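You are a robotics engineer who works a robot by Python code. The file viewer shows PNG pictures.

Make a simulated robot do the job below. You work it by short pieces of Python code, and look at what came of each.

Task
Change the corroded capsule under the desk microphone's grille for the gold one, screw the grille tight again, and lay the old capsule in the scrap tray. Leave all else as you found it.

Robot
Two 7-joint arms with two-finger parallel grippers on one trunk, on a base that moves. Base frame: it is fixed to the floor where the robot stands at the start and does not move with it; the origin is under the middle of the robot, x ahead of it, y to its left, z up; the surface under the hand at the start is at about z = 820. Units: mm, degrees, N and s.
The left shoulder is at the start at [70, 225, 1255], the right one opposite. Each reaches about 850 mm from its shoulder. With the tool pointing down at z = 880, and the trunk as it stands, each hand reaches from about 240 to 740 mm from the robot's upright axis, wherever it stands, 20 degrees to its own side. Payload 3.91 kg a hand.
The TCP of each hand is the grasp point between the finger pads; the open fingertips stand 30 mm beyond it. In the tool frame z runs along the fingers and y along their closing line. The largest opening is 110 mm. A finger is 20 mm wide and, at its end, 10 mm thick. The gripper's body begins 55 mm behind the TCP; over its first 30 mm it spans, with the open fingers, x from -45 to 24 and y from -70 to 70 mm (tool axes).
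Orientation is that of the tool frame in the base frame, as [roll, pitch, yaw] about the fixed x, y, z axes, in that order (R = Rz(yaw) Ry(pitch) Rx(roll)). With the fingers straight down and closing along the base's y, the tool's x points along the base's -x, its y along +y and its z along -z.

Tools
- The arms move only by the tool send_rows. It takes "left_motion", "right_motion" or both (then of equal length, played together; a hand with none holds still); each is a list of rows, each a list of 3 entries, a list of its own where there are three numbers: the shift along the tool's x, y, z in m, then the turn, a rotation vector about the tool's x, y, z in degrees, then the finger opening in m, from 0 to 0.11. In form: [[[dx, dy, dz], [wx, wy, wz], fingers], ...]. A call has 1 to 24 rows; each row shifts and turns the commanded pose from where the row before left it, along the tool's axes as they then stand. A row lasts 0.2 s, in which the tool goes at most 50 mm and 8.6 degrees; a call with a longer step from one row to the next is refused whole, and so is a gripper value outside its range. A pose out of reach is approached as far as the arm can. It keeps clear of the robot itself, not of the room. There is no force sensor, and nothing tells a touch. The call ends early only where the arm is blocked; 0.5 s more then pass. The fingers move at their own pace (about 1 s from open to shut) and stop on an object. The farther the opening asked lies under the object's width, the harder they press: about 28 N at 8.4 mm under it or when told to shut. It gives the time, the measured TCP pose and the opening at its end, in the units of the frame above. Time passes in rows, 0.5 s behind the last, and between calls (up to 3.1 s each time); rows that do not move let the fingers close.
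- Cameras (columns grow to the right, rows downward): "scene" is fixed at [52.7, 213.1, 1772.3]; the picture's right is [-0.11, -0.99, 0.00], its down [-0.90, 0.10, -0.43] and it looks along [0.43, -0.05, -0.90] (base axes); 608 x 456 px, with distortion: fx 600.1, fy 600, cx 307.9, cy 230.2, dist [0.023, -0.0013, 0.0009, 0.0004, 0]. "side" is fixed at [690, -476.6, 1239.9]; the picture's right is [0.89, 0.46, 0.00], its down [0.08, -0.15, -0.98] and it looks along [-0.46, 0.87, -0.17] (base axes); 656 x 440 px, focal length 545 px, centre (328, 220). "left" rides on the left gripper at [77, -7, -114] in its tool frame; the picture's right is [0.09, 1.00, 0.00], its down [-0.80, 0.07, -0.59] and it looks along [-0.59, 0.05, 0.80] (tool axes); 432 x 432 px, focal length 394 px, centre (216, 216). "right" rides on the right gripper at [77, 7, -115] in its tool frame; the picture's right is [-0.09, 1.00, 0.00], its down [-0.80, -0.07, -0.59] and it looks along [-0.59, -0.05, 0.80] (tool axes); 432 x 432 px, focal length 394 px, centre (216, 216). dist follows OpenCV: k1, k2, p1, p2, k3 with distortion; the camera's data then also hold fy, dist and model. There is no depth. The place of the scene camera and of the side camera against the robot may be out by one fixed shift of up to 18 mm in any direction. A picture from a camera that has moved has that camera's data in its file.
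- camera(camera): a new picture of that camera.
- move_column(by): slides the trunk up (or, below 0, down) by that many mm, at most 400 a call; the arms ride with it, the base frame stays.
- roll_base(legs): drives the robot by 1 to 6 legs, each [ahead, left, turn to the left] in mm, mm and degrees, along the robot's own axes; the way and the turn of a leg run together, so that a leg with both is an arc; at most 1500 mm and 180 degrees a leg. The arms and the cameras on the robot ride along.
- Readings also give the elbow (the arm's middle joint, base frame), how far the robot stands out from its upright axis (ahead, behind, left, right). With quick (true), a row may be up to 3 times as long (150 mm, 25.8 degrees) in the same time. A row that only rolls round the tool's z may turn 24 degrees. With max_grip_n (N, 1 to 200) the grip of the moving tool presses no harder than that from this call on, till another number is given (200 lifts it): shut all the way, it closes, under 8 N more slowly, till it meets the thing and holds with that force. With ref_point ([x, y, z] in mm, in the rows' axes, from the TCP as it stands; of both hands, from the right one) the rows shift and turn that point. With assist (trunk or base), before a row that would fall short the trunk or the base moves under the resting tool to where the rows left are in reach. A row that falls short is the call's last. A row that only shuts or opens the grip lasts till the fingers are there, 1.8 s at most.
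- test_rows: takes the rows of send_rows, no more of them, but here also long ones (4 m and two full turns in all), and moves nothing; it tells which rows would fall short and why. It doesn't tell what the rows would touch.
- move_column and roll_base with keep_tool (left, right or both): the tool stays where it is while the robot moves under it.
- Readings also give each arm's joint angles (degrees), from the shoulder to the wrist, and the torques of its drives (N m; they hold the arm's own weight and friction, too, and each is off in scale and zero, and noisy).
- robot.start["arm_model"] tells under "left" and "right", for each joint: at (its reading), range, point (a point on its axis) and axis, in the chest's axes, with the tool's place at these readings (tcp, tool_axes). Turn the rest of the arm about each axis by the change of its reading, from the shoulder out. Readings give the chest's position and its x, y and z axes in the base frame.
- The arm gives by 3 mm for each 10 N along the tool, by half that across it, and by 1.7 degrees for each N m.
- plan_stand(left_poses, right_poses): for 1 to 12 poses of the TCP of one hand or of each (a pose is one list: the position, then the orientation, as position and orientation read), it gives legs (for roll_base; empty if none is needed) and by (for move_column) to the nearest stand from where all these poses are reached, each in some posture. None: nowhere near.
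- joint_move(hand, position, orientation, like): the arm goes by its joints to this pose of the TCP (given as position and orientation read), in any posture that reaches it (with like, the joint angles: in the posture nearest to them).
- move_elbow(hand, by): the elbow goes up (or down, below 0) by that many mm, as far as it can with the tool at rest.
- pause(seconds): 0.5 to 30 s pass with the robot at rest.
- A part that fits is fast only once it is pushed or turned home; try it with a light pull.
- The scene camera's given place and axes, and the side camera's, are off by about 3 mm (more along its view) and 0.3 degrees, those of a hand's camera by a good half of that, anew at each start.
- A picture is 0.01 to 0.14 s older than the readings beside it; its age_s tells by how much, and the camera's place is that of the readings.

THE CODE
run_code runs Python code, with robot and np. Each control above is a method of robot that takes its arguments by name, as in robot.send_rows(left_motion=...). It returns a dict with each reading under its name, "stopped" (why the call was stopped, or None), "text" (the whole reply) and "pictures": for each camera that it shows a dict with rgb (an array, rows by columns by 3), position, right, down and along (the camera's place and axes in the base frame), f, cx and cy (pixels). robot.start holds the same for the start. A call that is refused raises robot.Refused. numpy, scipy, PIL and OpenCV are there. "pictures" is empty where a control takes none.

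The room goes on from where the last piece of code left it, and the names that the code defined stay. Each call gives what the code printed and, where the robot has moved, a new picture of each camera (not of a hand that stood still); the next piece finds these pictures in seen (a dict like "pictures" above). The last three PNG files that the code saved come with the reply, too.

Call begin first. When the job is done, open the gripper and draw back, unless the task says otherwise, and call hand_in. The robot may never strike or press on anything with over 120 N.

Request:
begin()

```text
The code runs in /workdir/runs/start0.
time_s: 0.0
left_position: [409.5, 386.2, 1176.4]
left_orientation: [-180.0, -0.1, 180.0]
left_grip_width: 110.0
left_joint angles: [-9.3, 127.9, 19.8, 108.1, -83.9, 37.5, 120.1]
left_joint torques: [8.17, 7.86, 6.74, -4.52, -0.05, -0.02, 0.03]
left_elbow: [119.1, 455.6, 1438.8]
right_position: [443.5, -14.8, 1317.8]
right_orientation: [-179.9, 0.0, -179.9]
right_grip_width: 110.1
right_joint angles: [156.1, -0.7, -125.0, 77.2, -83.8, 70.8, 149.1]
right_joint torques: [13.26, 6.5, 1.25, -6.34, -0.09, -0.03, -0.02]
right_elbow: [202.7, -206.0, 1521.7]
trunk travel left (down, up): [-750.0, 190.0]
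robot x, y, heading: [-2.0, 1.2, -0.0]
stands out: [495.0, 265.0, 540.0, 288.0]
chest position: [3.2, 2.4, 1253.5]
chest axes: [[1.0, 0.0, -0.0033], [0.0, 1.0, -0.0018], [0.0033, 0.0018, 1.0]]
at 0 s; pictures: scene, right, left, side
```

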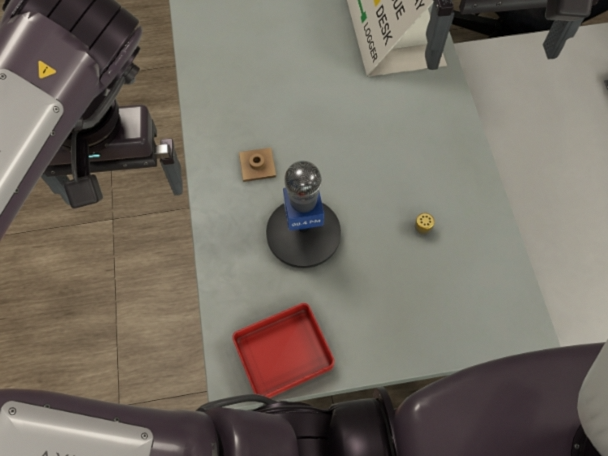

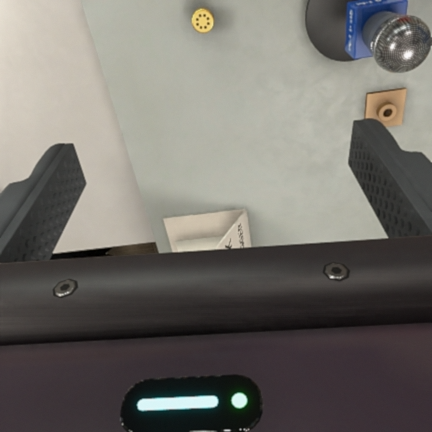

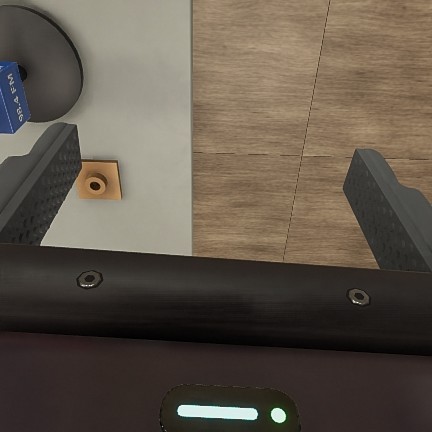

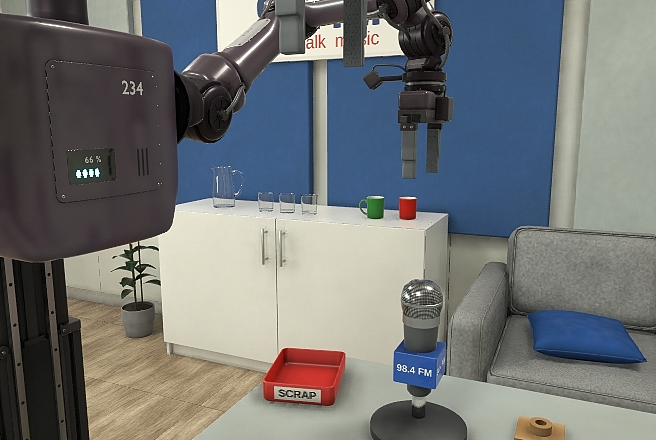

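```python
import numpy as np, cv2
from PIL import Image
s=robot.start
for k,v in s.items():
    if k not in('pictures','text'): print(k,v)
for k,p in s['pictures'].items():
    print(k,{a:b for a,b in p.items() if a!='rgb'})
def crop(p,box,name,sc=4):
    im=Image.fromarray(np.asarray(p['rgb']).astype('uint8')).crop(box)
    im=im.resize((im.width*sc,im.height*sc),Image.BICUBIC); im.save(name)
P=s['pictures']
crop(P['scene'],(210,120,460,410),'a.png')
crop(P['side'],(340,260,590,440),'b.png')
crop(P['right'],(170,0,432,140),'c.png')
```

```text
stopped None
time_s 0.0
left_position [409.5, 386.2, 1176.4]
left_orientation [-180.0, -0.1, 180.0]
left_grip_width 110.0
left_joint angles [-9.3, 127.9, 19.8, 108.1, -83.9, 37.5, 120.1]
left_joint torques [8.17, 7.86, 6.74, -4.52, -0.05, -0.02, 0.03]
left_elbow [119.1, 455.6, 1438.8]
right_position [443.5, -14.8, 1317.8]
right_orientation [-179.9, 0.0, -179.9]
right_grip_width 110.1
right_joint angles [156.1, -0.7, -125.0, 77.2, -83.8, 70.8, 149.1]
right_joint torques [13.26, 6.5, 1.25, -6.34, -0.09, -0.03, -0.02]
right_elbow [202.7, -206.0, 1521.7]
trunk travel left (down, up) [-750.0, 190.0]
robot x, y, heading [-2.0, 1.2, -0.0]
stands out [495.0, 265.0, 540.0, 288.0]
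chest position [3.2, 2.4, 1253.5]
chest axes [[1.0, 0.0, -0.0033], [0.0, 1.0, -0.0018], [0.0033, 0.0018, 1.0]]
arm_model {'left': {'at': [-9.33, 127.87, 19.76, 108.08, -83.88, 37.55, 120.07], 'range': [[-66.0, 170.0], [-23.0, 147.0], [-147.0, 147.0], [2.0, 144.0], [-84.0, 84.0], [-115.0, 115.0], [-172.0, 172.0]], 'point': [[65.9, 152.7, 0.7], [65.9, 222.7, 0.8], [74.7, 293.7, 55.5], [114.6, 455.1, 185.3], [377.1, 342.8, 174.6], [400.3, 382.4, 115.4], [400.6, 382.5, 60.4]], 'axis': [[0.0, -1.0, -0.0018], [0.9873, 0.0003, -0.1589], [-0.0976, -0.7883, -0.6075], [0.2157, 0.5791, -0.7862], [-0.3942, -0.6849, -0.6127], [-0.8653, 0.5013, -0.0037], [-0.0053, -0.0017, 1.0]], 'slides': [False, False, False, False, False, False, False], 'tcp': [401.3, 382.7, -74.6], 'tool_axes': [[-1.0, 0.0003, -0.0053], [0.0003, 1.0, 0.0017], [0.0053, 0.0017, -1.0]]}, 'right': {'at': [156.07, -0.7, -125.03, 77.19, -83.81, 70.76, 149.14], 'range': [[-66.0, 170.0], [-23.0, 147.0], [-147.0, 147.0], [2.0, 144.0], [-84.0, 84.0], [-115.0, 115.0], [-172.0, 172.0]], 'point': [[65.9, -157.3, 0.1], [65.9, -227.3, 0.0], [102.1, -226.3, 82.4], [197.1, -207.7, 269.8], [373.0, 17.2, 280.2], [433.9, -19.1, 255.8], [434.2, -18.9, 200.8]], 'axis': [[0.0, -1.0, -0.0018], [0.9153, 0.0007, -0.4027], [0.4027, 0.0105, 0.9153], [-0.7524, 0.5733, 0.3244], [0.2771, -0.1713, 0.9454], [0.5129, 0.8584, 0.0052], [0.0061, 0.0025, -1.0]], 'slides': [False, False, False, False, False, False, False], 'tcp': [435.1, -18.6, 65.8], 'tool_axes': [[-1.0, 0.0, -0.0061], [0.0, 1.0, 0.0025], [0.0061, 0.0025, -1.0]]}}
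scene {'position': array([  52.7,  213.1, 1772.3]), 'right': array([-0.1098, -0.994 ,  0.    ]), 'down': array([-0.8979,  0.0991, -0.4288]), 'along': array([ 0.4262, -0.0471, -0.9034]), 'f': 600.1, 'cx': 307.9, 'cy': 230.2, 'fy': 600.0, 'dist': array([ 0.023 , -0.0013,  0.0009,  0.0004,  0.    ]), 'model': 'radial', 'age_s': 0.106}
right {'position': array([ 365.5,   -7.3, 1431. ]), 'right': array([ 8.850e-02,  9.961e-01, -3.000e-04]), 'down': array([ 0.8016, -0.071 ,  0.5935]), 'along': array([ 0.5911, -0.0528, -0.8048]), 'f': 394.5, 'cx': 216.0, 'cy': 216.0, 'age_s': 0.035}
left {'position': array([ 332.3,  381.3, 1290. ]), 'right': array([-0.0889,  0.996 , -0.0026]), 'down': array([0.8018, 0.0731, 0.5932]), 'along': array([ 0.5911,  0.0507, -0.805 ]), 'f': 394.5, 'cx': 216.0, 'cy': 216.0, 'age_s': 0.053}
side {'position': array([ 690. , -476.6, 1239.9]), 'right': array([0.8862, 0.4633, 0.    ]), 'down': array([ 0.0808, -0.1546, -0.9847]), 'along': array([-0.4562,  0.8726, -0.1745]), 'f': 545.4, 'cx': 328.0, 'cy': 220.0, 'age_s': 0.056}
at 0 s; pictures: a.png, b.png, c.png
```

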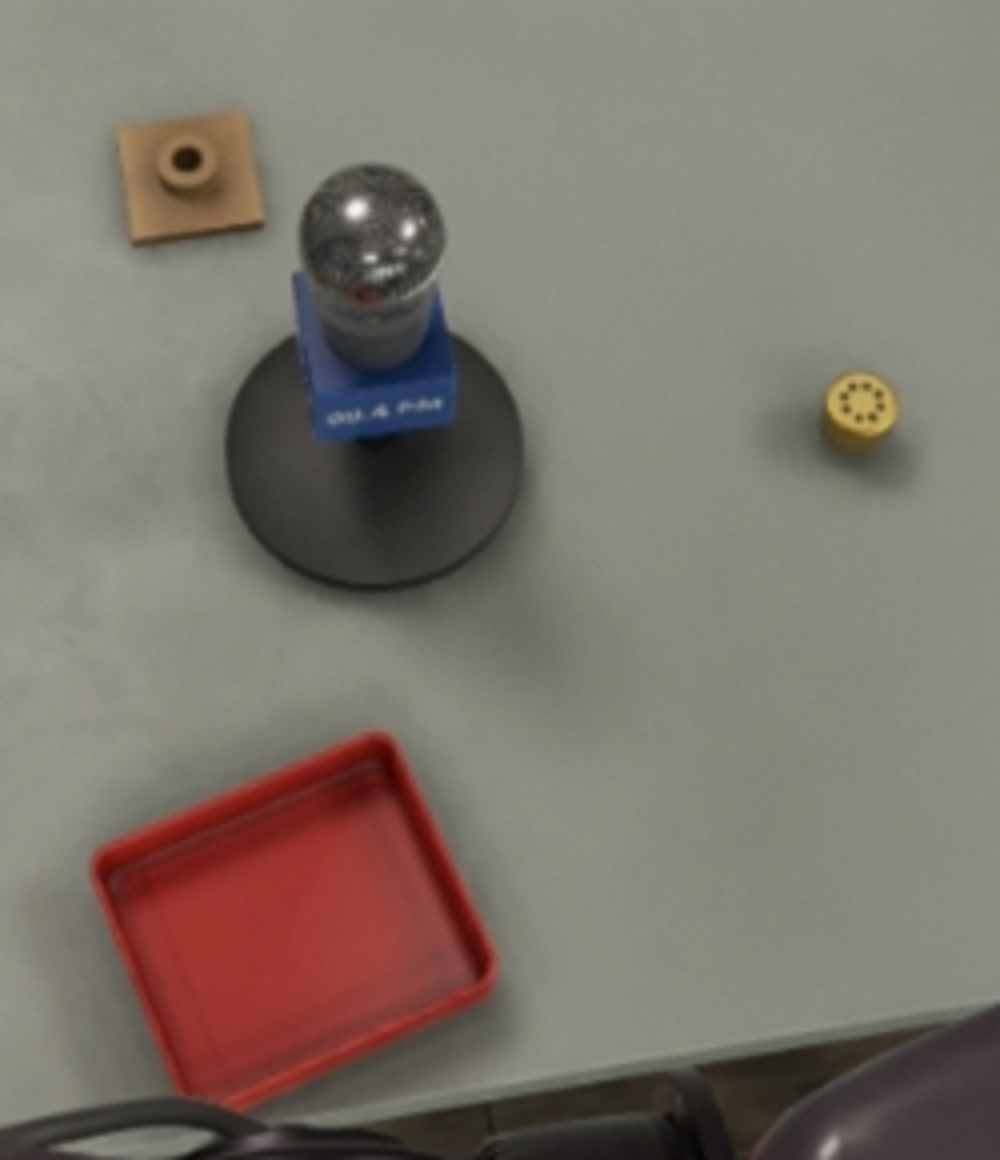

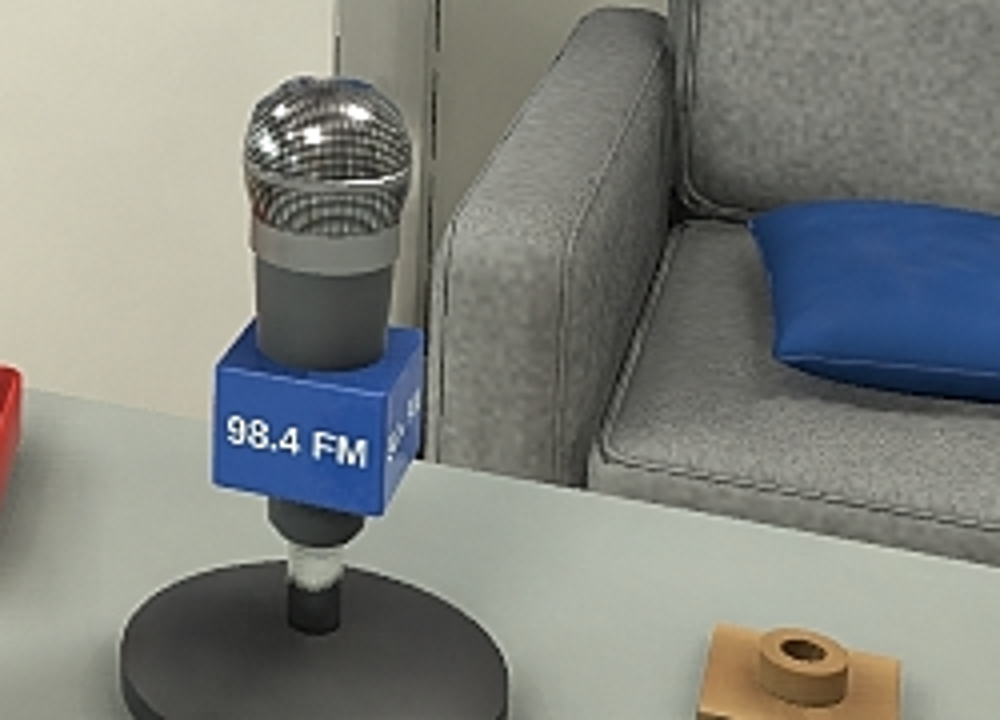

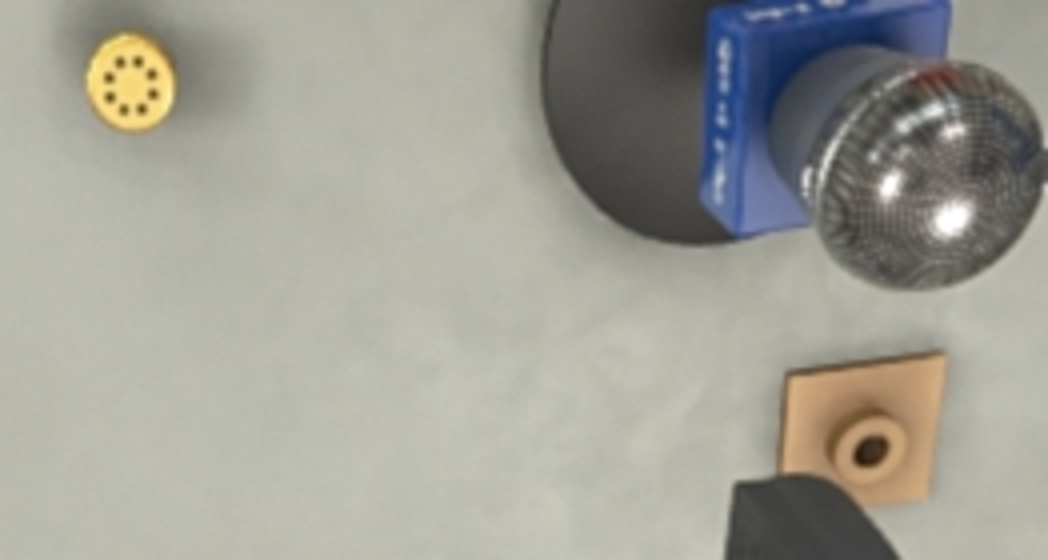

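```python
from scipy.spatial.transform import Rotation as Rot
def ray(p,u,v):
    if 'dist' in p:
        K=np.array([[p['f'],0,p['cx']],[0,p.get('fy',p['f']),p['cy']],[0,0,1]])
        x,y=cv2.undistortPoints(np.array([[[u,v]]],float),K,np.array(p['dist'],float))[0,0]
    else:
        x=(u-p['cx'])/p['f'];y=(v-p['cy'])/p['f']
    d=np.array(p['along'])+x*np.array(p['right'])+y*np.array(p['down'])
    return np.array(p['position'],float),d/np.linalg.norm(d)
def proj(p,X):
    X=np.atleast_2d(np.array(X,float))-p['position']
    c=np.stack([X@p['right'],X@p['down'],X@p['along']],1)
    if 'dist' in p:
        K=np.array([[p['f'],0,p['cx']],[0,p.get('fy',p['f']),p['cy']],[0,0,1]])
        return cv2.projectPoints(c,np.zeros(3),np.zeros(3),K,np.array(p['dist'],float))[0][:,0]
    return np.stack([p['cx']+p['f']*c[:,0]/c[:,2],p['cy']+p['f']*c[:,1]/c[:,2]],1)
def tri(obs):
    A=np.zeros((3,3));b=np.zeros(3);rs=[]
    for p,u,v in obs:
        o,d=ray(p,u,v);M=np.eye(3)-np.outer(d,d);A+=M;b+=M@o;rs.append((o,M))
    X=np.linalg.solve(A,b)
    return X.round(1),[round(float(np.linalg.norm(M@(X-o))),1) for o,M in rs]
def onz(p,u,v,z):
    o,d=ray(p,u,v);return (o+d*(z-o[2])/d[2]).round(1)
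P0=P
sc,sd,R_,L_=P['scene'],P['side'],P['right'],P['left']
print('holder',tri([(sc,210+187/4,120+159/4),(sd,340+803/4,260+650/4),(R_,170+870/4,451/4),(L_,95,185)]))
print('holder hands',tri([(R_,170+870/4,451/4),(L_,95,185)]))
print('ball',tri([(sc,210+373/4,120+235/4),(sd,340+328/4,260+158/4),(R_,170+930/4,175/4)]))
print('gold',tri([(sc,210+862/4,120+403/4),(R_,170+132/4,86/4)]))
for uv in[(378,735),(95,862),(495,975)]: print(onz(sc,210+uv[0]/4,120+uv[1]/4,850))
print(onz(sc,210+375/4,120+452/4,830))
```

```text
holder (array([629.1, 241.6, 846.2]), [9.3, 4.6, 8.5, 6.5])
holder hands (array([628.2, 241.4, 833.8]), [1.6, 1.6])
ball (array([ 484.1,  170.3, 1018.3]), [6.3, 2.8, 8.9])
gold (array([463.1, -29.4, 888.6]), [3.7, 3.7])
[358.4 184.8 850. ]
[318.9 300.7 850. ]
[257.7 150.5 850. ]
[492.7 171.7 830. ]
at 0 s; pictures: none, as the robot has not moved
```

```python
ST=dict(robot.start)
def upd(r):
    for k,v in r.items():
        if k not in('pictures','text'): ST[k]=v
    return r
def pose(h):
    return np.array(ST[h+'_position'],float),Rot.from_euler('xyz',ST[h+'_orientation'],degrees=True)
GR={'left':0.11,'right':0.11}
def show(h):
    print(h,ST[h+'_position'],ST[h+'_orientation'],'grip',ST[h+'_grip_width'],'q',ST[h+'_joint angles'],'tq',ST[h+'_joint torques'],'elb',ST[h+'_elbow'],'stopped',ST.get('stopped'))
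def mkrows(p0,R0,p1,R1,g,step=40,astep=7,n=None):
    p1=np.array(p1,float)
    rv=(R0.inv()*R1).as_rotvec()
    if n is None: n=max(1,int(np.ceil(max(np.linalg.norm(p1-p0)/step,np.degrees(np.linalg.norm(rv))/astep))))
    rows=[];R=R0
    for i in range(n):
        d=R.inv().apply((p1-p0)/n)/1000
        rows.append([[float(x) for x in d],[float(x) for x in np.degrees(rv/n)],float(g)])
        R=R*Rot.from_rotvec(rv/n)
    return rows
def send(h,rows,**kw):
    for i in range(0,len(rows),24):
        r=upd(robot.send_rows(**{h+'_motion':rows[i:i+24]},**kw))
        if r['stopped']: print('STOP',r['stopped']);break
    GR[h]=rows[-1][2]
    return r
def move(h,p,R=None,g=None,step=40,astep=7,**kw):
    p0,R0=pose(h)
    if R is None:R=R0
    if g is None:g=GR[h]
    return send(h,mkrows(p0,R0,p,R,g,step,astep),**kw)
def test(h,wps):
    p0,R0=pose(h);rows=[]
    for p,R in wps:
        rows+=mkrows(p0,R0,p,R,GR[h],step=150,astep=30);p0,R0=np.array(p,float),R
    r=robot.test_rows(**{h+'_motion':rows});print(len(rows),r['text']);return r
def RZX(z,x):
    z=np.array(z,float);z/=np.linalg.norm(z);x=np.array(x,float);x-=z*(x@z);x/=np.linalg.norm(x)
    return Rot.from_matrix(np.stack([x,np.cross(z,x),z],1))
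def down(yaw=0,tilt=0):
    # yaw about base z, tilt: fingers swing ahead (away from camera side)
    return Rot.from_euler('z',yaw,degrees=True)*Rot.from_euler('y',-tilt,degrees=True)*RZX([0,0,-1],[-1,0,0])
def cam(c):
    r=robot.camera(camera=c);return r['pictures'][c]
print(down(0,30).as_matrix().round(2))
test('right',[([420,-40,1000],down(0,0))])
test('right',[([420,-40,1000],down(0,0)),([400,-40,920],down(0,30))])
```

```text
[[-0.87  0.    0.5 ]
 [ 0.    1.    0.  ]
 [-0.5   0.   -0.87]]
3 right hand would fall short: row 3 (row 3: joint 5, 7 at its end (1 is at the shoulder); short by 107.0 mm and 0.0 degrees; another posture of the arm reaches the last pose; with assist the robot looks for a place from which the rows are in reach)
4 right hand would fall short: row 3, 4 (row 3: joint 5, 7 at its end (1 is at the shoulder); short by 107.0 mm and 0.0 degrees; another posture of the arm reaches the last pose; with assist the robot looks for a place from which the rows are in reach)
at 0 s; pictures: scene, side
```

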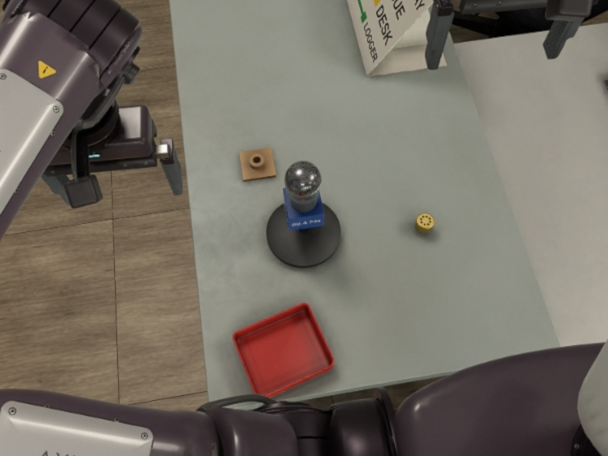

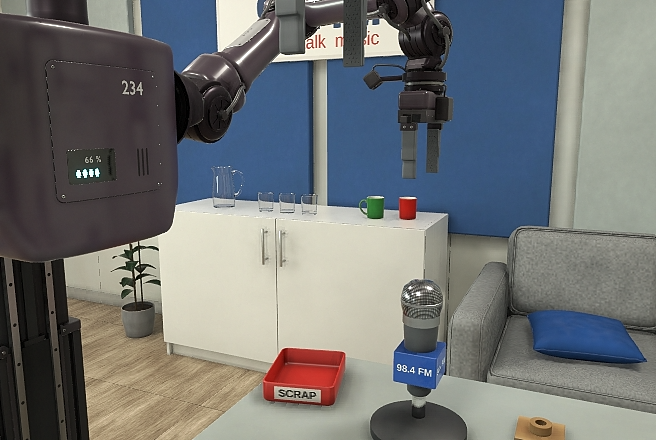

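```python
from scipy.optimize import least_squares
AM=robot.start['arm_model']
def fk(h,q,chest=None,pts=False):
    m=AM[h];R=np.eye(3);t=np.zeros(3);J=[]
    for i in range(7):
        a=np.array(m['axis'][i]);a=a/np.linalg.norm(a);p=np.array(m['point'][i])
        J.append(R@p+t)
        Ri=Rot.from_rotvec(a*np.radians(q[i]-m['at'][i])).as_matrix()
        t=R@(p-Ri@p)+t;R=R@Ri
    tcp=R@np.array(m['tcp'])+t;TA=R@np.array(m['tool_axes']).T
    c=np.array(ST['chest position'] if chest is None else chest);CA=np.array(ST['chest axes']).T
    if pts: return [CA@j+c for j in J]+[CA@tcp+c]
    return CA@tcp+c,Rot.from_matrix(CA@TA)
for h in('left','right'):
    p,R=fk(h,ST[h+'_joint angles']);print(p,R.as_euler('xyz',degrees=True),np.round(fk(h,ST[h+'_joint angles'],pts=True)))
RG=np.array(AM['left']['range'])
def ik(h,p,R,q0,chest=None,w=0.02):
    mid=RG.mean(1);half=(RG[:,1]-RG[:,0])/2
    def f(q):
        pp,RR=fk(h,q,chest)
        return np.r_[pp-p,np.degrees((RR*R.inv()).as_rotvec())*3,w*20*((q-mid)/half)**3]
    r=least_squares(f,np.clip(q0,RG[:,0]+1e-3,RG[:,1]-1e-3),bounds=(RG[:,0],RG[:,1]),max_nfev=60)
    return r.x,np.linalg.norm(r.fun[:6])
def iks(h,p,R,n=12,chest=None,pr=True):
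    out=[];rng=np.random.default_rng(0)
    for i in range(n):
        q,e=ik(h,np.array(p,float),R,rng.uniform(RG[:,0],RG[:,1]),chest)
        if e<2 and all(np.abs(q-o).max()>15 for o in out): out.append(q)
    if pr:
        for q in out: print('  ',q.round(0),'margin',np.minimum(q-RG[:,0],RG[:,1]-q).min().round(0),'elb',fk(h,q,chest,pts=True)[3].round(0))
    return out
import time;t=time.time()
for h,p,R in[('right',[420,-40,1000],down(0,0)),('right',[400,-40,920],down(0,30)),('left',[490,168,1010],down(0,0)),('right',[490,168,1010],down(0,0))]:
    print(h,p);iks(h,p,R)
print(time.time()-t)
```

```text
[ 404.35979583  384.95351708 1177.25556868] [1.79924717e+02 1.75972323e-01 1.79980178e+02] [[  69.  155. 1254.]
 [  69.  225. 1254.]
 [  78.  296. 1308.]
 [ 118.  458. 1438.]
 [ 381.  345. 1427.]
 [ 404.  385. 1367.]
 [ 404.  385. 1312.]
 [ 404.  385. 1177.]]
[ 438.2510713   -15.84319943 1318.0842668 ] [ 1.79932043e+02  1.51731503e-01 -1.79919842e+02] [[  69. -155. 1254.]
 [  69. -225. 1254.]
 [ 106. -224. 1336.]
 [ 201. -205. 1523.]
 [ 377.   20. 1533.]
 [ 438.  -16. 1508.]
 [ 438.  -16. 1453.]
 [ 438.  -16. 1318.]]
right [420, -40, 1000]
   [ 98.  22. -97. 104. -84.   6. 172.] margin 0.0 elb [ 353. -318. 1291.]
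   [ 130.    8. -134.  111.  -43.   26. -172.] margin 0.0 elb [ 306. -251. 1437.]
right [400, -40, 920]
   [ 109.    6. -128.  122.  -61.  -29. -158.] margin 14.0 elb [ 356. -238. 1342.]
   [  8.  22. -45. 125. -19. -94.  68.] margin 19.0 elb [ 120. -325.  975.]
left [490, 168, 1010]
   [ 116.   34. -121.  100.  -70.   18.  154.] margin 14.0 elb [ 307.  377. 1357.]
   [-63. 147.  57. 100. -69.  19. 154.] margin 0.0 elb [ 306.  375. 1362.]
right [490, 168, 1010]
4.077778577804565
at 0 s; pictures: none, as the robot has not moved
```

```python
def side(az,dn=0,camup=True):
    z=np.array([np.cos(np.radians(az))*np.cos(np.radians(dn)),np.sin(np.radians(az))*np.cos(np.radians(dn)),-np.sin(np.radians(dn))])
    return RZX(z,[0,0,1] if camup else [0,0,-1])
for h,az in[('right',30),('right',60),('right',90),('left',-30),('left',-60),('left',-90)]:
  for dn in(0,20):
    for cu in(True,):
        print(h,az,dn,cu);iks(h,[490,168,930],side(az,dn,cu),n=8)
for yaw in (0,45,90,135,180):
    print('gold R',yaw);iks('right',[465,-30,870],down(yaw),n=8)
for yaw in (0,-45,-90,-135,180):
    print('gold L',yaw);iks('left',[465,-30,870],down(yaw),n=8)
```

```text
right 30 0 True
   [  48.    5. -113.   79.   63.  -32. -134.] margin 21.0 elb [ 287. -230. 1047.]
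   [  20.    5.  -77.   83.   43.   -9. -160.] margin 12.0 elb [ 175. -234.  972.]
   [ -7. -11. -40.  87.  10.   4. 167.] margin 5.0 elb [  47. -153.  963.]
   [  36.    7.  -97.   80.   55.  -21. -145.] margin 27.0 elb [ 243. -241. 1009.]
right 30 20 True
   [  73.    6. -122.   93.   25.  -59.  -93.] margin 25.0 elb [ 353. -237. 1156.]
   [  28.    8.  -78.   92.   34.  -39. -155.] margin 17.0 elb [ 211. -249.  990.]
   [ -5. -13. -44.  94.  19. -25. 164.] margin 8.0 elb [  59. -146.  964.]
   [  53.   11. -104.   92.   35.  -51. -124.] margin 34.0 elb [ 305. -262. 1071.]
right 60 0 True
   [  67.   12. -128.   81.   48.  -10. -107.] margin 19.0 elb [ 337. -270. 1125.]
   [  22.   15.  -61.   86.   -2.    7. -154.] margin 18.0 elb [ 187. -286.  984.]
   [  1. -11. -19.  82. -40.  -4. 170.] margin 2.0 elb [  92. -162.  961.]
   [  34.   19.  -79.   85.   14.    6. -140.] margin 32.0 elb [ 235. -306. 1016.]
   [  46.   20.  -97.   84.   27.    2. -128.] margin 43.0 elb [ 277. -307. 1053.]
right 60 20 True
   [  78.   15. -122.   93.   19.  -20.  -98.] margin 25.0 elb [ 354. -288. 1181.]
   [  21.   12.  -51.   93.  -20.  -21. -154.] margin 18.0 elb [ 187. -272.  981.]
   [  0. -15. -19.  91. -38. -34. 172.] margin 0.0 elb [  89. -140.  966.]
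   [  40.   21.  -75.   93.   -7.  -17. -134.] margin 38.0 elb [ 257. -314. 1037.]
   [  55.   22.  -93.   93.    3.  -17. -120.] margin 45.0 elb [ 301. -320. 1088.]
right 90 0 True
   [  67.   11. -123.   64.   39.   32.  -97.] margin 24.0 elb [ 340. -264. 1128.]
   [  41.   13.  -66.   66.  -29.   35. -150.] margin 22.0 elb [ 270. -277. 1036.]
   [ 28.  -7. -17.  52. -72.   5. 172.] margin 0.0 elb [ 226. -182. 1001.]
   [  56.   17.  -98.   68.    9.   38. -120.] margin 40.0 elb [ 311. -291. 1088.]
right 90 20 True
   [  79.   14. -121.   78.   12.   22. -102.] margin 26.0 elb [ 357. -282. 1189.]
   [  40.   10.  -52.   72.  -51.    6. -155.] margin 17.0 elb [ 270. -264. 1033.]
   [ 24. -22.   6.  61. -81. -41. 172.] margin 0.0 elb [ 202. -115. 1007.]
   [  53.   18.  -77.   76.  -31.   17. -137.] margin 35.0 elb [ 306. -297. 1083.]
   [  65.   19.  -96.   78.  -13.   21. -123.] margin 42.0 elb [ 331. -303. 1128.]
left -30 0 True
   [  47.   61. -111.  106.   57.   -1. -123.] margin 27.0 elb [ 182.  479. 1139.]
   [ 170.  129.  144.  109.   20.   11. -142.] margin 0.0 elb [  51.  452. 1057.]
   [ -23.   19.   -1.  109.  -21.   11. -165.] margin 7.0 elb [-21. 325. 985.]
   [-12. -18.  31. 105. -64.  -5. 172.] margin 0.0 elb [ 24. 145. 967.]
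   [ -21.   34.  -13.  110.   -3.   12. -155.] margin 17.0 elb [  -3.  388. 1011.]
   [ -13.   48.  -30.  110.   16.   12. -145.] margin 27.0 elb [  38.  442. 1048.]
left -30 20 True
   [ -20.   18.    4.  118.  -34.  -18. -159.] margin 13.0 elb [ -9. 317. 979.]
   [  -8.   58.  -30.  119.    3.  -13. -135.] margin 25.0 elb [  62.  474. 1085.]
   [ -18.   40.  -11.  119.  -14.  -14. -146.] margin 25.0 elb [  16.  417. 1028.]
   [  52.   71. -103.  118.   27.  -16. -119.] margin 26.0 elb [ 158.  502. 1179.]
left -60 0 True
   [  68.   59. -129.   92.   51.   29. -105.] margin 18.0 elb [ 218.  475. 1180.]
   [  -4.   38.   -8.   93.  -43.   32. -159.] margin 13.0 elb [  71.  409. 1016.]
   [  10.   60.  -46.   96.   -0.   39. -134.] margin 38.0 elb [ 111.  478. 1097.]
   [  43.   65.  -93.   95.   30.   36. -117.] margin 49.0 elb [ 166.  489. 1148.]
left -60 20 True
   [  77.   70. -121.  106.   13.   20. -116.] margin 26.0 elb [ 182.  501. 1216.]
   [  -2.   36.   -0.  101.  -58.    7. -154.] margin 18.0 elb [  79.  402. 1011.]
   [  10.   63.  -35.  105.  -23.   19. -135.] margin 37.0 elb [ 109.  488. 1114.]
   [  58.   72.  -98.  106.    4.   21. -120.] margin 38.0 elb [ 161.  505. 1193.]
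left -90 0 True
   [  64.   50. -118.   70.   49.   67.  -92.] margin 29.0 elb [ 249.  444. 1154.]
   [  48.   55.  -80.   75.  -16.   70. -139.] margin 33.0 elb [ 211.  460. 1131.]
   [ 37.  40. -42.  57. -82.  55. 172.] margin 0.0 elb [ 225.  407. 1071.]
   [  41.   50.  -63.   70.  -48.   67. -162.] margin 10.0 elb [ 212.  445. 1106.]
   [  58.   55. -103.   74.   22.   69. -112.] margin 44.0 elb [ 228.  458. 1150.]
left -90 20 True
   [  89.   55. -134.   86.   13.   54. -116.] margin 13.0 elb [ 251.  464. 1236.]
   [  51.   58.  -72.   83.  -45.   49. -153.] margin 19.0 elb [ 210.  470. 1149.]
   [  61.   60.  -87.   85.  -32.   51. -144.] margin 28.0 elb [ 216.  475. 1173.]
gold R 0
   [  87.   14. -109.   85.  -70.   -1.  162.] margin 10.0 elb [ 364. -279. 1233.]
gold R 45
   [  96.   10. -122.   88.  -59.    8.  123.] margin 25.0 elb [ 367. -259. 1277.]
gold R 90
   [  92.   12. -115.   86.  -65.    3.   74.] margin 19.0 elb [ 366. -271. 1254.]
gold R 135
   [  84.   15. -105.   84.  -73.   -4.   25.] margin 11.0 elb [ 362. -282. 1220.]
gold R 180
   [  88.   14. -110.   85.  -69.   -0.  -18.] margin 15.0 elb [ 365. -277. 1237.]
gold L 0
   [  84.    4. -106.   76.  -73.   -1.  163.] margin 9.0 elb [ 368.  225. 1219.]
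   [ 109.  -11. -142.   84.  -36.   23. -172.] margin 0.0 elb [ 351.  155. 1333.]
gold L -45
   [  92.    1. -117.   78.  -64.    7.  123.] margin 20.0 elb [ 370.  212. 1255.]
gold L -90
   [  17.  -11.  -31.   87.   -1. -106.  -57.] margin 9.0 elb [170. 160. 978.]
   [  91.    2. -115.   78.  -66.    6.   77.] margin 18.0 elb [ 370.  215. 1248.]
gold L -135
   [  17.  -10.  -31.   87.    0. -106. -102.] margin 9.0 elb [170. 160. 978.]
   [  84.    4. -105.   75.  -74.   -2.   27.] margin 10.0 elb [ 367.  226. 1215.]
gold L 180
   [  84.    4. -105.   75.  -73.   -2.  -18.] margin 11.0 elb [ 368.  226. 1217.]
at 0 s; pictures: none, as the robot has not moved
```

```python
def jm(h,p,R,like=None):
    kw={} if like is None else {'like':[float(x) for x in like]}
    r=upd(robot.joint_move(hand=h,position=[float(x) for x in p],orientation=[float(x) for x in R.as_euler('xyz',degrees=True)],**kw));show(h);return r
q,e=ik('right',np.array([400,-150,1080.]),side(60,10),[60,30,-100,110,10,0,-120]);print(q,e,fk('right',q,pts=True))
r=jm('right',[400,-150,1080],side(60,10),q)
print(r['text'])
```

```text
[  22.35480539   97.84331873  -57.47300165  135.98876638   12.57846207
   19.32640855 -114.01921611] 0.004330896674355215 [array([  69.10033, -154.89982, 1253.66567]), array([  69.11864726, -224.9       , 1253.64764006]), array([  64.5125635 , -314.07141411, 1264.98234721]), array([  69.92311184, -524.38419501, 1280.1188429 ]), array([ 252.93027902, -359.55917456, 1135.30455908]), array([ 306.51318758, -312.08466574, 1113.01153923]), array([ 333.5636289 , -265.1453001 , 1103.51780223]), array([ 399.99973132, -149.99654087, 1079.99978225])]
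right [399.6, -149.8, 1079.4] [-179.1, -79.8, 59.3] grip 110.1 q [26.1, 97.5, -62.4, 136.0, 12.4, 19.6, -115.4] tq [6.95, 8.87, 4.96, 3.65, 1.73, 0.4, 0.04] elb [67.8, -527.2, 1282.6] stopped None
time_s: 6.2
left_position: [409.0, 385.4, 1176.0]
left_orientation: [-180.0, -0.1, 180.0]
left_grip_width: 110.0
left_joint angles: [-9.8, 127.3, 19.5, 108.3, -83.3, 36.9, 120.3]
left_joint torques: [8.33, 8.48, 6.53, -4.55, -0.03, -0.01, -0.01]
left_elbow: [120.1, 458.7, 1440.8]
right_position: [399.6, -149.8, 1079.4]
right_orientation: [-179.1, -79.8, 59.3]
right_grip_width: 110.1
right_joint angles: [26.1, 97.5, -62.4, 136.0, 12.4, 19.6, -115.4]
right_joint torques: [6.95, 8.87, 4.96, 3.65, 1.73, 0.4, 0.04]
right_elbow: [67.8, -527.2, 1282.6]
trunk travel left (down, up): [-750.0, 190.0]
robot x, y, heading: [-2.0, 1.2, -0.0]
stands out: [472.0, 265.0, 540.0, 595.0]
chest position: [2.5, 0.5, 1260.2]
chest axes: [[1.0, 0.0, -0.0025], [0.0, 1.0, -0.0001], [0.0025, 0.0001, 1.0]]
at 6 s; pictures: scene, right, side
```

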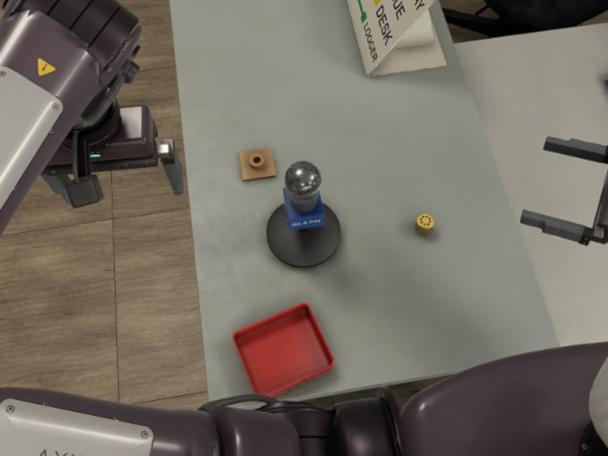

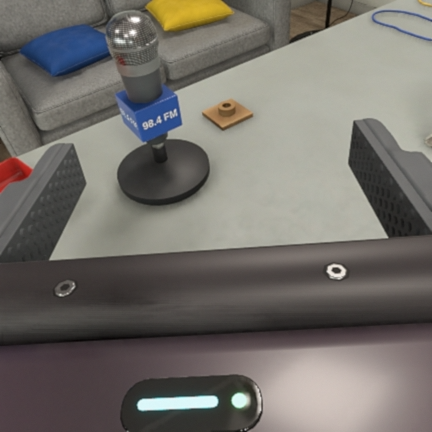

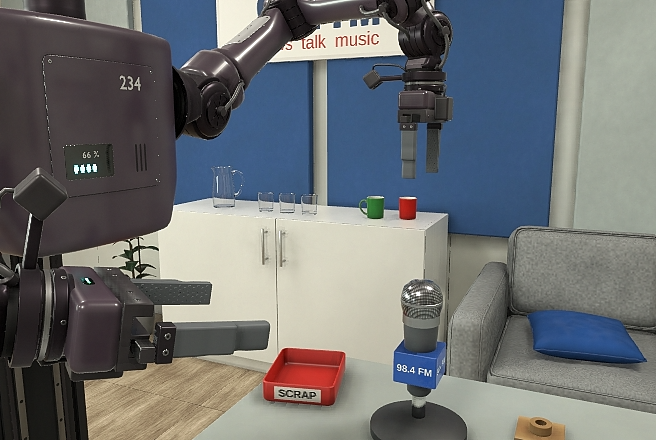

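```python
V={}
V['r1']=seen['right']
r=move('right',[410,-125,915],side(60,5));show('right')
V['r2']=cam('right')
crop(V['r2'],(100,0,340,240),'a.png')
```

```text
right [412.2, -126.3, 917.9] [179.5, -84.8, 60.4] grip 110.1 q [16.6, 69.1, -70.4, 109.9, 16.6, 27.6, -134.5] tq [8.72, 8.59, 4.53, 5.49, 1.25, 0.76, 0.05] elb [113.8, -499.5, 1143.3] stopped None
at 8 s; pictures: scene, right, side, a.png
```

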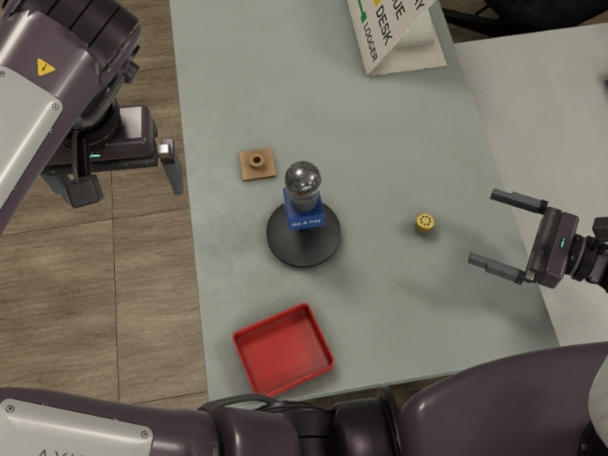

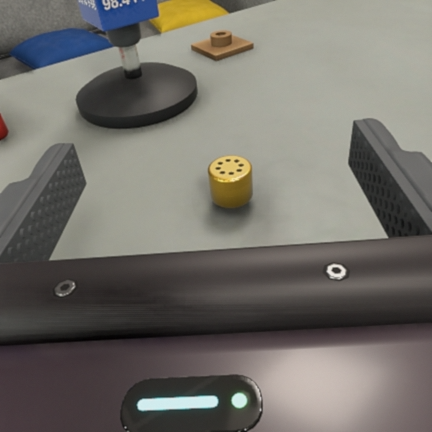

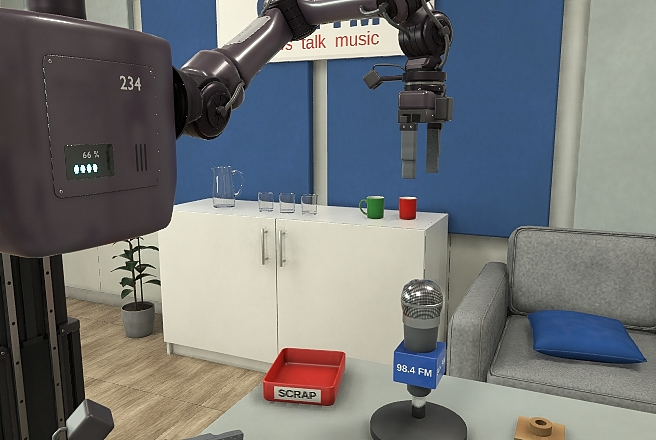

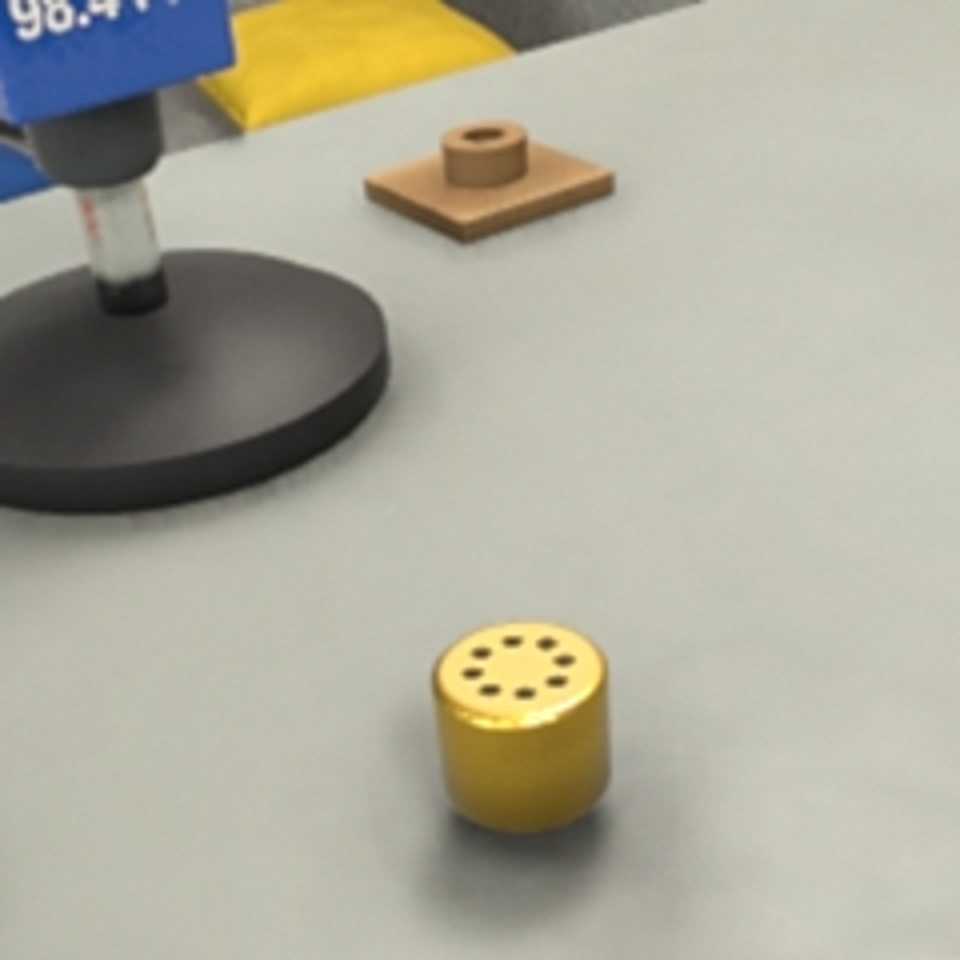

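```python
print('gold',tri([(V['r2'],100+519/4-.5,667/4-.5),(R_,170+132/4-.5,86/4-.5)]))
print('holder',tri([(V['r2'],100+484/4-.5,134/4-.5),(R_,170+870/4-.5,451/4-.5),(L_,95,185)]))
r=move('right',[385,-170,895],side(60,-3));show('right')
V['r3']=cam('right')
crop(V['r3'],(100,0,340,240),'a.png')
print(V['r3']['position'],V['r2']['position'])
```

```text
gold (array([467.5, -35.1, 856.8]), [1.8, 1.8])
holder (array([625. , 240.6, 841.9]), [3.5, 4.4, 3.3])
right [383.1, -169.3, 893.3] [0.3, -86.8, -120.3] grip 110.1 q [8.4, 67.7, -70.3, 100.7, 29.5, 43.5, -131.7] tq [7.31, 9.75, 3.86, 5.0, 1.38, 0.63, 0.02] elb [95.4, -495.1, 1130.6] stopped None
[ 330.3 -276.3  962.2] [ 364.5 -222.3 1002.8]
at 9 s; pictures: scene, right, side, a.png
```

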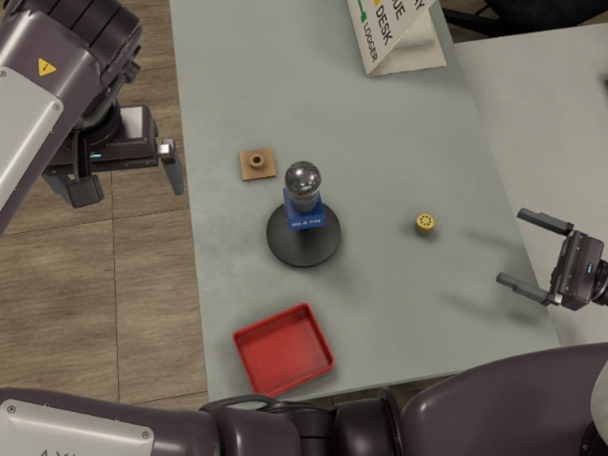

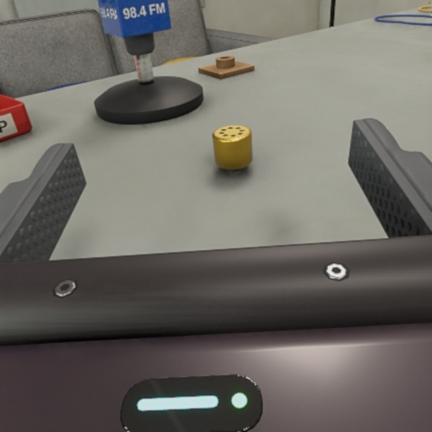

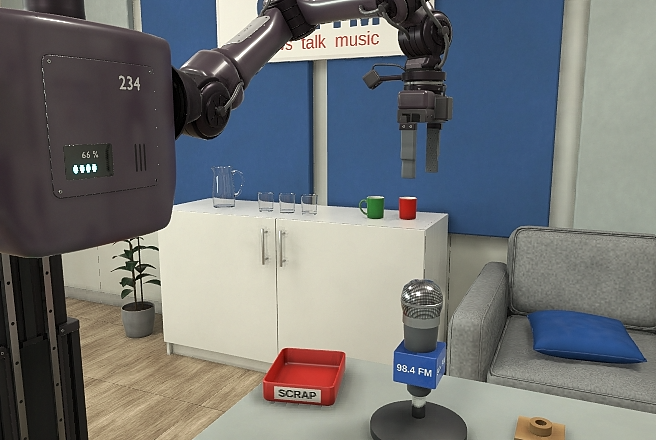

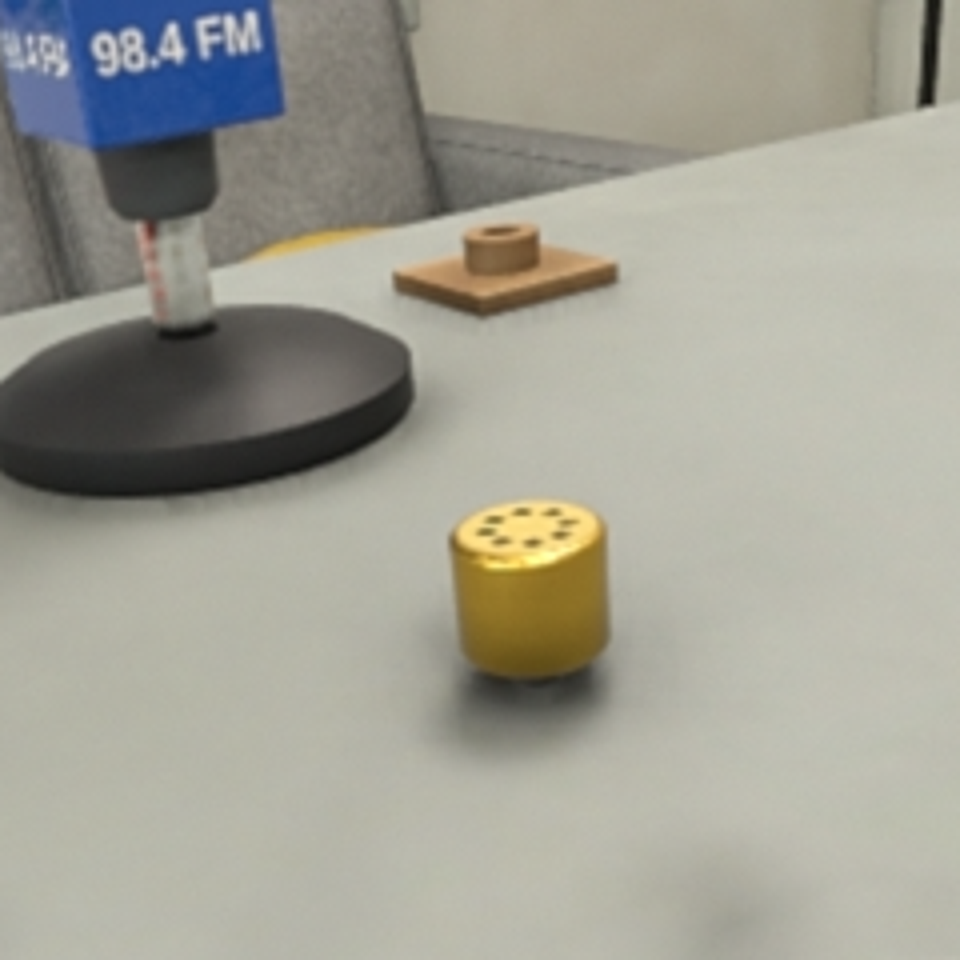

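```python
upd(robot.pause(seconds=1));show('right');show('left')
CMD={h:pose(h) for h in('left','right')}
def apply_rows(p,R,rows):
    p=p.copy()
    for d,w,g in rows:
        p=p+R.apply(np.array(d)*1000);R=R*Rot.from_rotvec(w,degrees=True)
    return p,R
def send(h,rows,**kw):
    for i in range(0,len(rows),24):
        r=upd(robot.send_rows(**{h+'_motion':rows[i:i+24]},**kw))
        GR[h]=rows[i:i+24][-1][2]
        if r['stopped']:
            print('STOP',r['stopped']);CMD[h]=pose(h);break
        CMD[h]=apply_rows(*CMD[h],rows[i:i+24])
    return r
def move(h,p=None,R=None,g=None,step=40,astep=7,settle=1,**kw):
    p0,R0=CMD[h]
    if p is None:p=p0
    if R is None:R=R0
    if g is None:g=GR[h]
    rows=mkrows(p0,R0,p,R,g,step,astep)+[[[0,0,0],[0,0,0],float(g)]]*settle
    return send(h,rows,**kw)
def err(h):
    p,R=pose(h);print(h,'meas-cmd',(p-CMD[h][0]).round(1),np.degrees((R*CMD[h][1].inv()).as_rotvec()).round(2))
def jm(h,p,R,like=None):
    kw={} if like is None else {'like':[float(x) for x in like]}
    r=upd(robot.joint_move(hand=h,position=[float(x) for x in p],orientation=[float(x) for x in R.as_euler('xyz',degrees=True)],**kw));CMD[h]=(np.array(p,float),R);show(h);return r
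move('right',[385,-170,990],side(60,0))
move('right',[490,-20,1010],side(90,0),settle=3);show('right');err('right')
V['r4']=cam('right')
crop(V['r4'],(100,0,340,250),'a.png')
```

```text
right [383.1, -169.5, 893.4] [0.3, -86.9, -120.1] grip 110.1 q [8.4, 67.8, -70.3, 100.8, 29.5, 43.4, -131.7] tq [7.53, 9.58, 3.95, 5.38, 1.3, 0.62, -0.01] elb [95.7, -495.8, 1132.4] stopped None
left [409.0, 385.4, 1176.0] [-180.0, -0.1, 180.0] grip 110.0 q [-9.8, 127.3, 19.5, 108.3, -83.3, 36.9, 120.3] tq [8.63, 7.76, 7.0, -4.08, 0.0, 0.0, 0.05] elb [122.1, 459.0, 1440.6] stopped None
right [491.2, -18.3, 1012.3] [47.8, -89.7, -138.1] grip 110.1 q [46.8, 48.2, -70.3, 92.6, -18.2, 45.7, -132.1] tq [15.75, 3.24, 6.92, 4.5, 1.25, 0.71, 0.01] elb [233.9, -435.8, 1117.4] stopped None
right meas-cmd [1.2 1.7 2.3] [ 0.2  -0.22 -0.3 ]
at 14 s; pictures: scene, right, side, a.png
```

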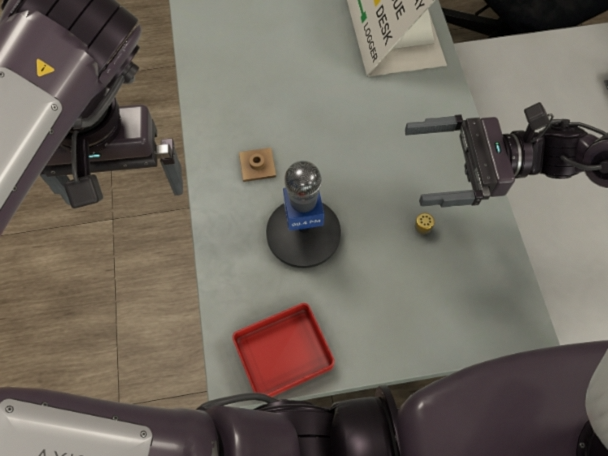

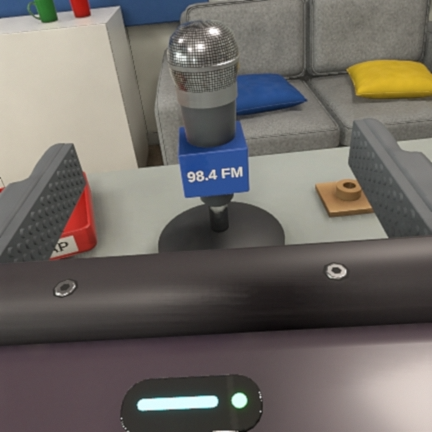

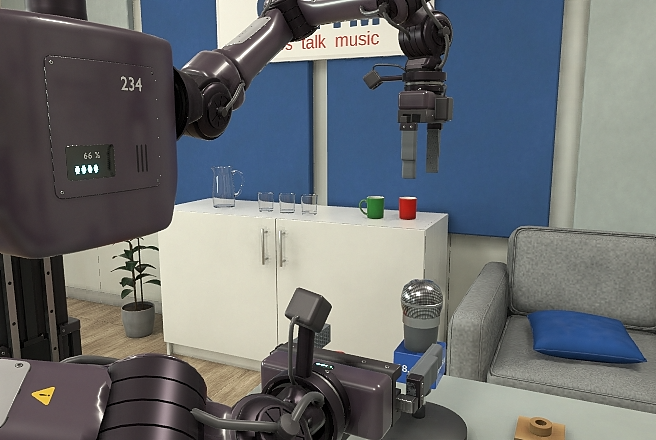

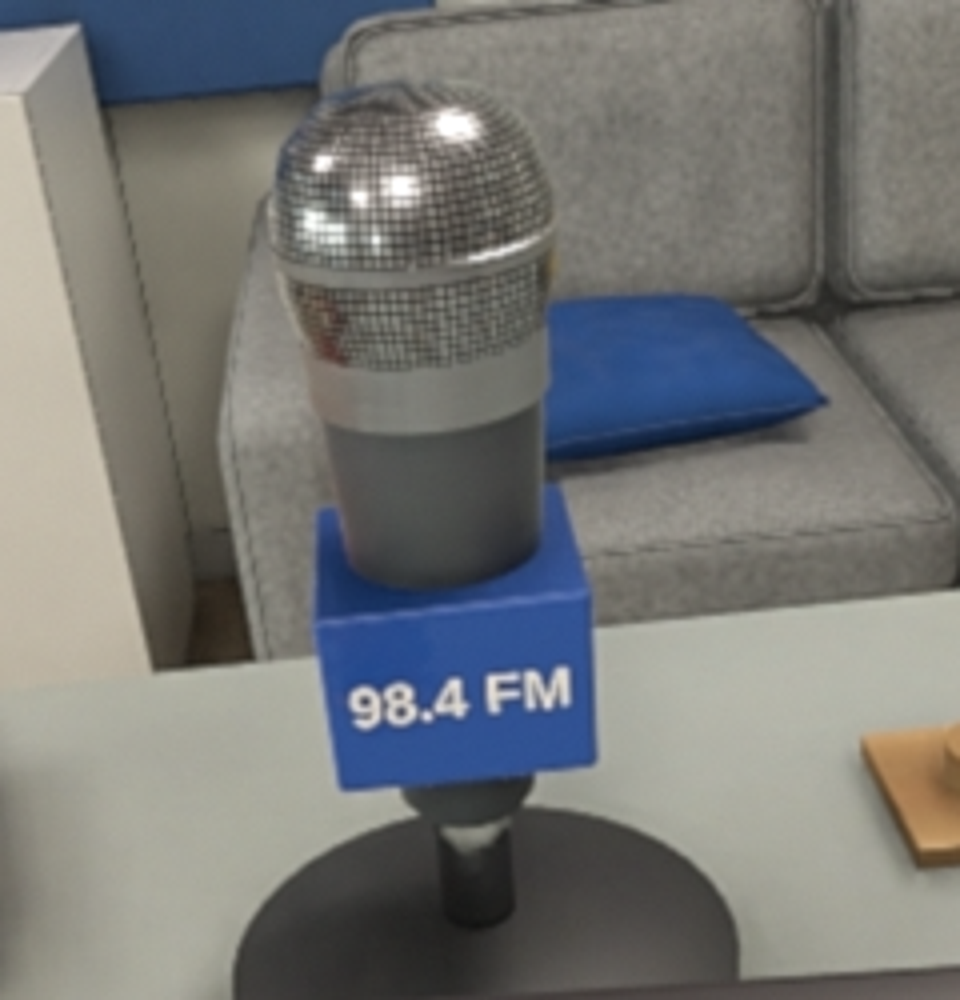

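```python
for p in ([450,330,1170],[490,168,1130],[490,168,1010]):
    print(p);iks('left',p,down(-90),n=14)
```

```text
[450, 330, 1170]
   [ 154.   48. -144.  103.  -82.   36.   38.] margin 2.0 elb [ 177.  440. 1440.]
   [-19. 140.  22. 106. -69.  43.  43.] margin 7.0 elb [ 163.  411. 1476.]
   [152. -19. 137. 108.  54.  48. 100.] margin 4.0 elb [ 218.  138. 1507.]
[490, 168, 1130]
   [-52. 147.  63.  98. -81.  30.  60.] margin 0.0 elb [ 282.  372. 1413.]
   [ 135.   29. -128.  100.  -71.   36.   63.] margin 13.0 elb [ 267.  358. 1443.]
[490, 168, 1010]
   [-63. 147.  56. 101. -68.  18.  65.] margin 0.0 elb [ 308.  373. 1367.]
   [ 113.   34. -119.  100.  -71.   16.   63.] margin 13.0 elb [ 309.  379. 1354.]
at 14 s; pictures: none, as the robot has not moved
```

```python
tp=np.array([470,300,1150.])
q1,e=ik('left',tp,down(-90),[140,40,-135,100,-75,36,50]);print(q1.round(),e)
q0=np.array(ST['left_joint angles'])
for s_ in np.linspace(0,1,7):
    pts=fk('left',q0+(q1-q0)*s_,pts=True);print(pts[3].round(),pts[5].round(),pts[-1].round())
```

```text
[ 146.   45. -140.  102.  -79.   35.   44.] 0.0010333434660393635
[ 119.  459. 1442.] [ 404.  385. 1368.] [ 404.  385. 1178.]
[  55.  500. 1379.] [ 356.  481. 1335.] [ 375.  436. 1151.]
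[  54.  522. 1302.] [ 357.  497. 1267.] [ 382.  406. 1102.]
[ 108.  522. 1256.] [ 403.  445. 1227.] [ 412.  327. 1078.]
[ 179.  504. 1270.] [ 450.  364. 1234.] [ 435.  254. 1080.]
[ 222.  471. 1341.] [ 472.  304. 1274.] [ 451.  237. 1098.]
[ 205.  427. 1436.] [ 470.  300. 1340.] [ 470.  300. 1150.]
at 14 s; pictures: none, as the robot has not moved
```

```python
tp=np.array([470,390,1120.])
q1,e=ik('left',tp,down(-80),[140,40,-135,100,-75,36,50]);print(q1.round(),e)
path=[fk('left',q0+(q1-q0)*s_,pts=True)[-1] for s_ in np.linspace(0,1,9)]
print(np.round(path))
if e<1 and min(p[1] for p in path)>290:
    jm('left',tp,down(-80),q1)
```

```text
[ 144.   55. -143.   95.  -83.   27.   38.] 0.0012940134644826348
[[ 404.  385. 1178.]
 [ 378.  443. 1165.]
 [ 366.  458. 1128.]
 [ 374.  435. 1087.]
 [ 397.  390. 1059.]
 [ 421.  346. 1048.]
 [ 442.  323. 1053.]
 [ 459.  336. 1074.]
 [ 470.  390. 1120.]]
left [468.5, 390.5, 1120.1] [180.0, 0.0, 100.0] grip 110.0 q [144.7, 56.3, -141.9, 96.5, -84.2, 26.4, 38.4] tq [11.82, -7.01, 7.72, -3.09, -0.1, -0.1, 0.06] elb [182.7, 468.8, 1397.8] stopped None
at 20 s; pictures: scene, left, side
```

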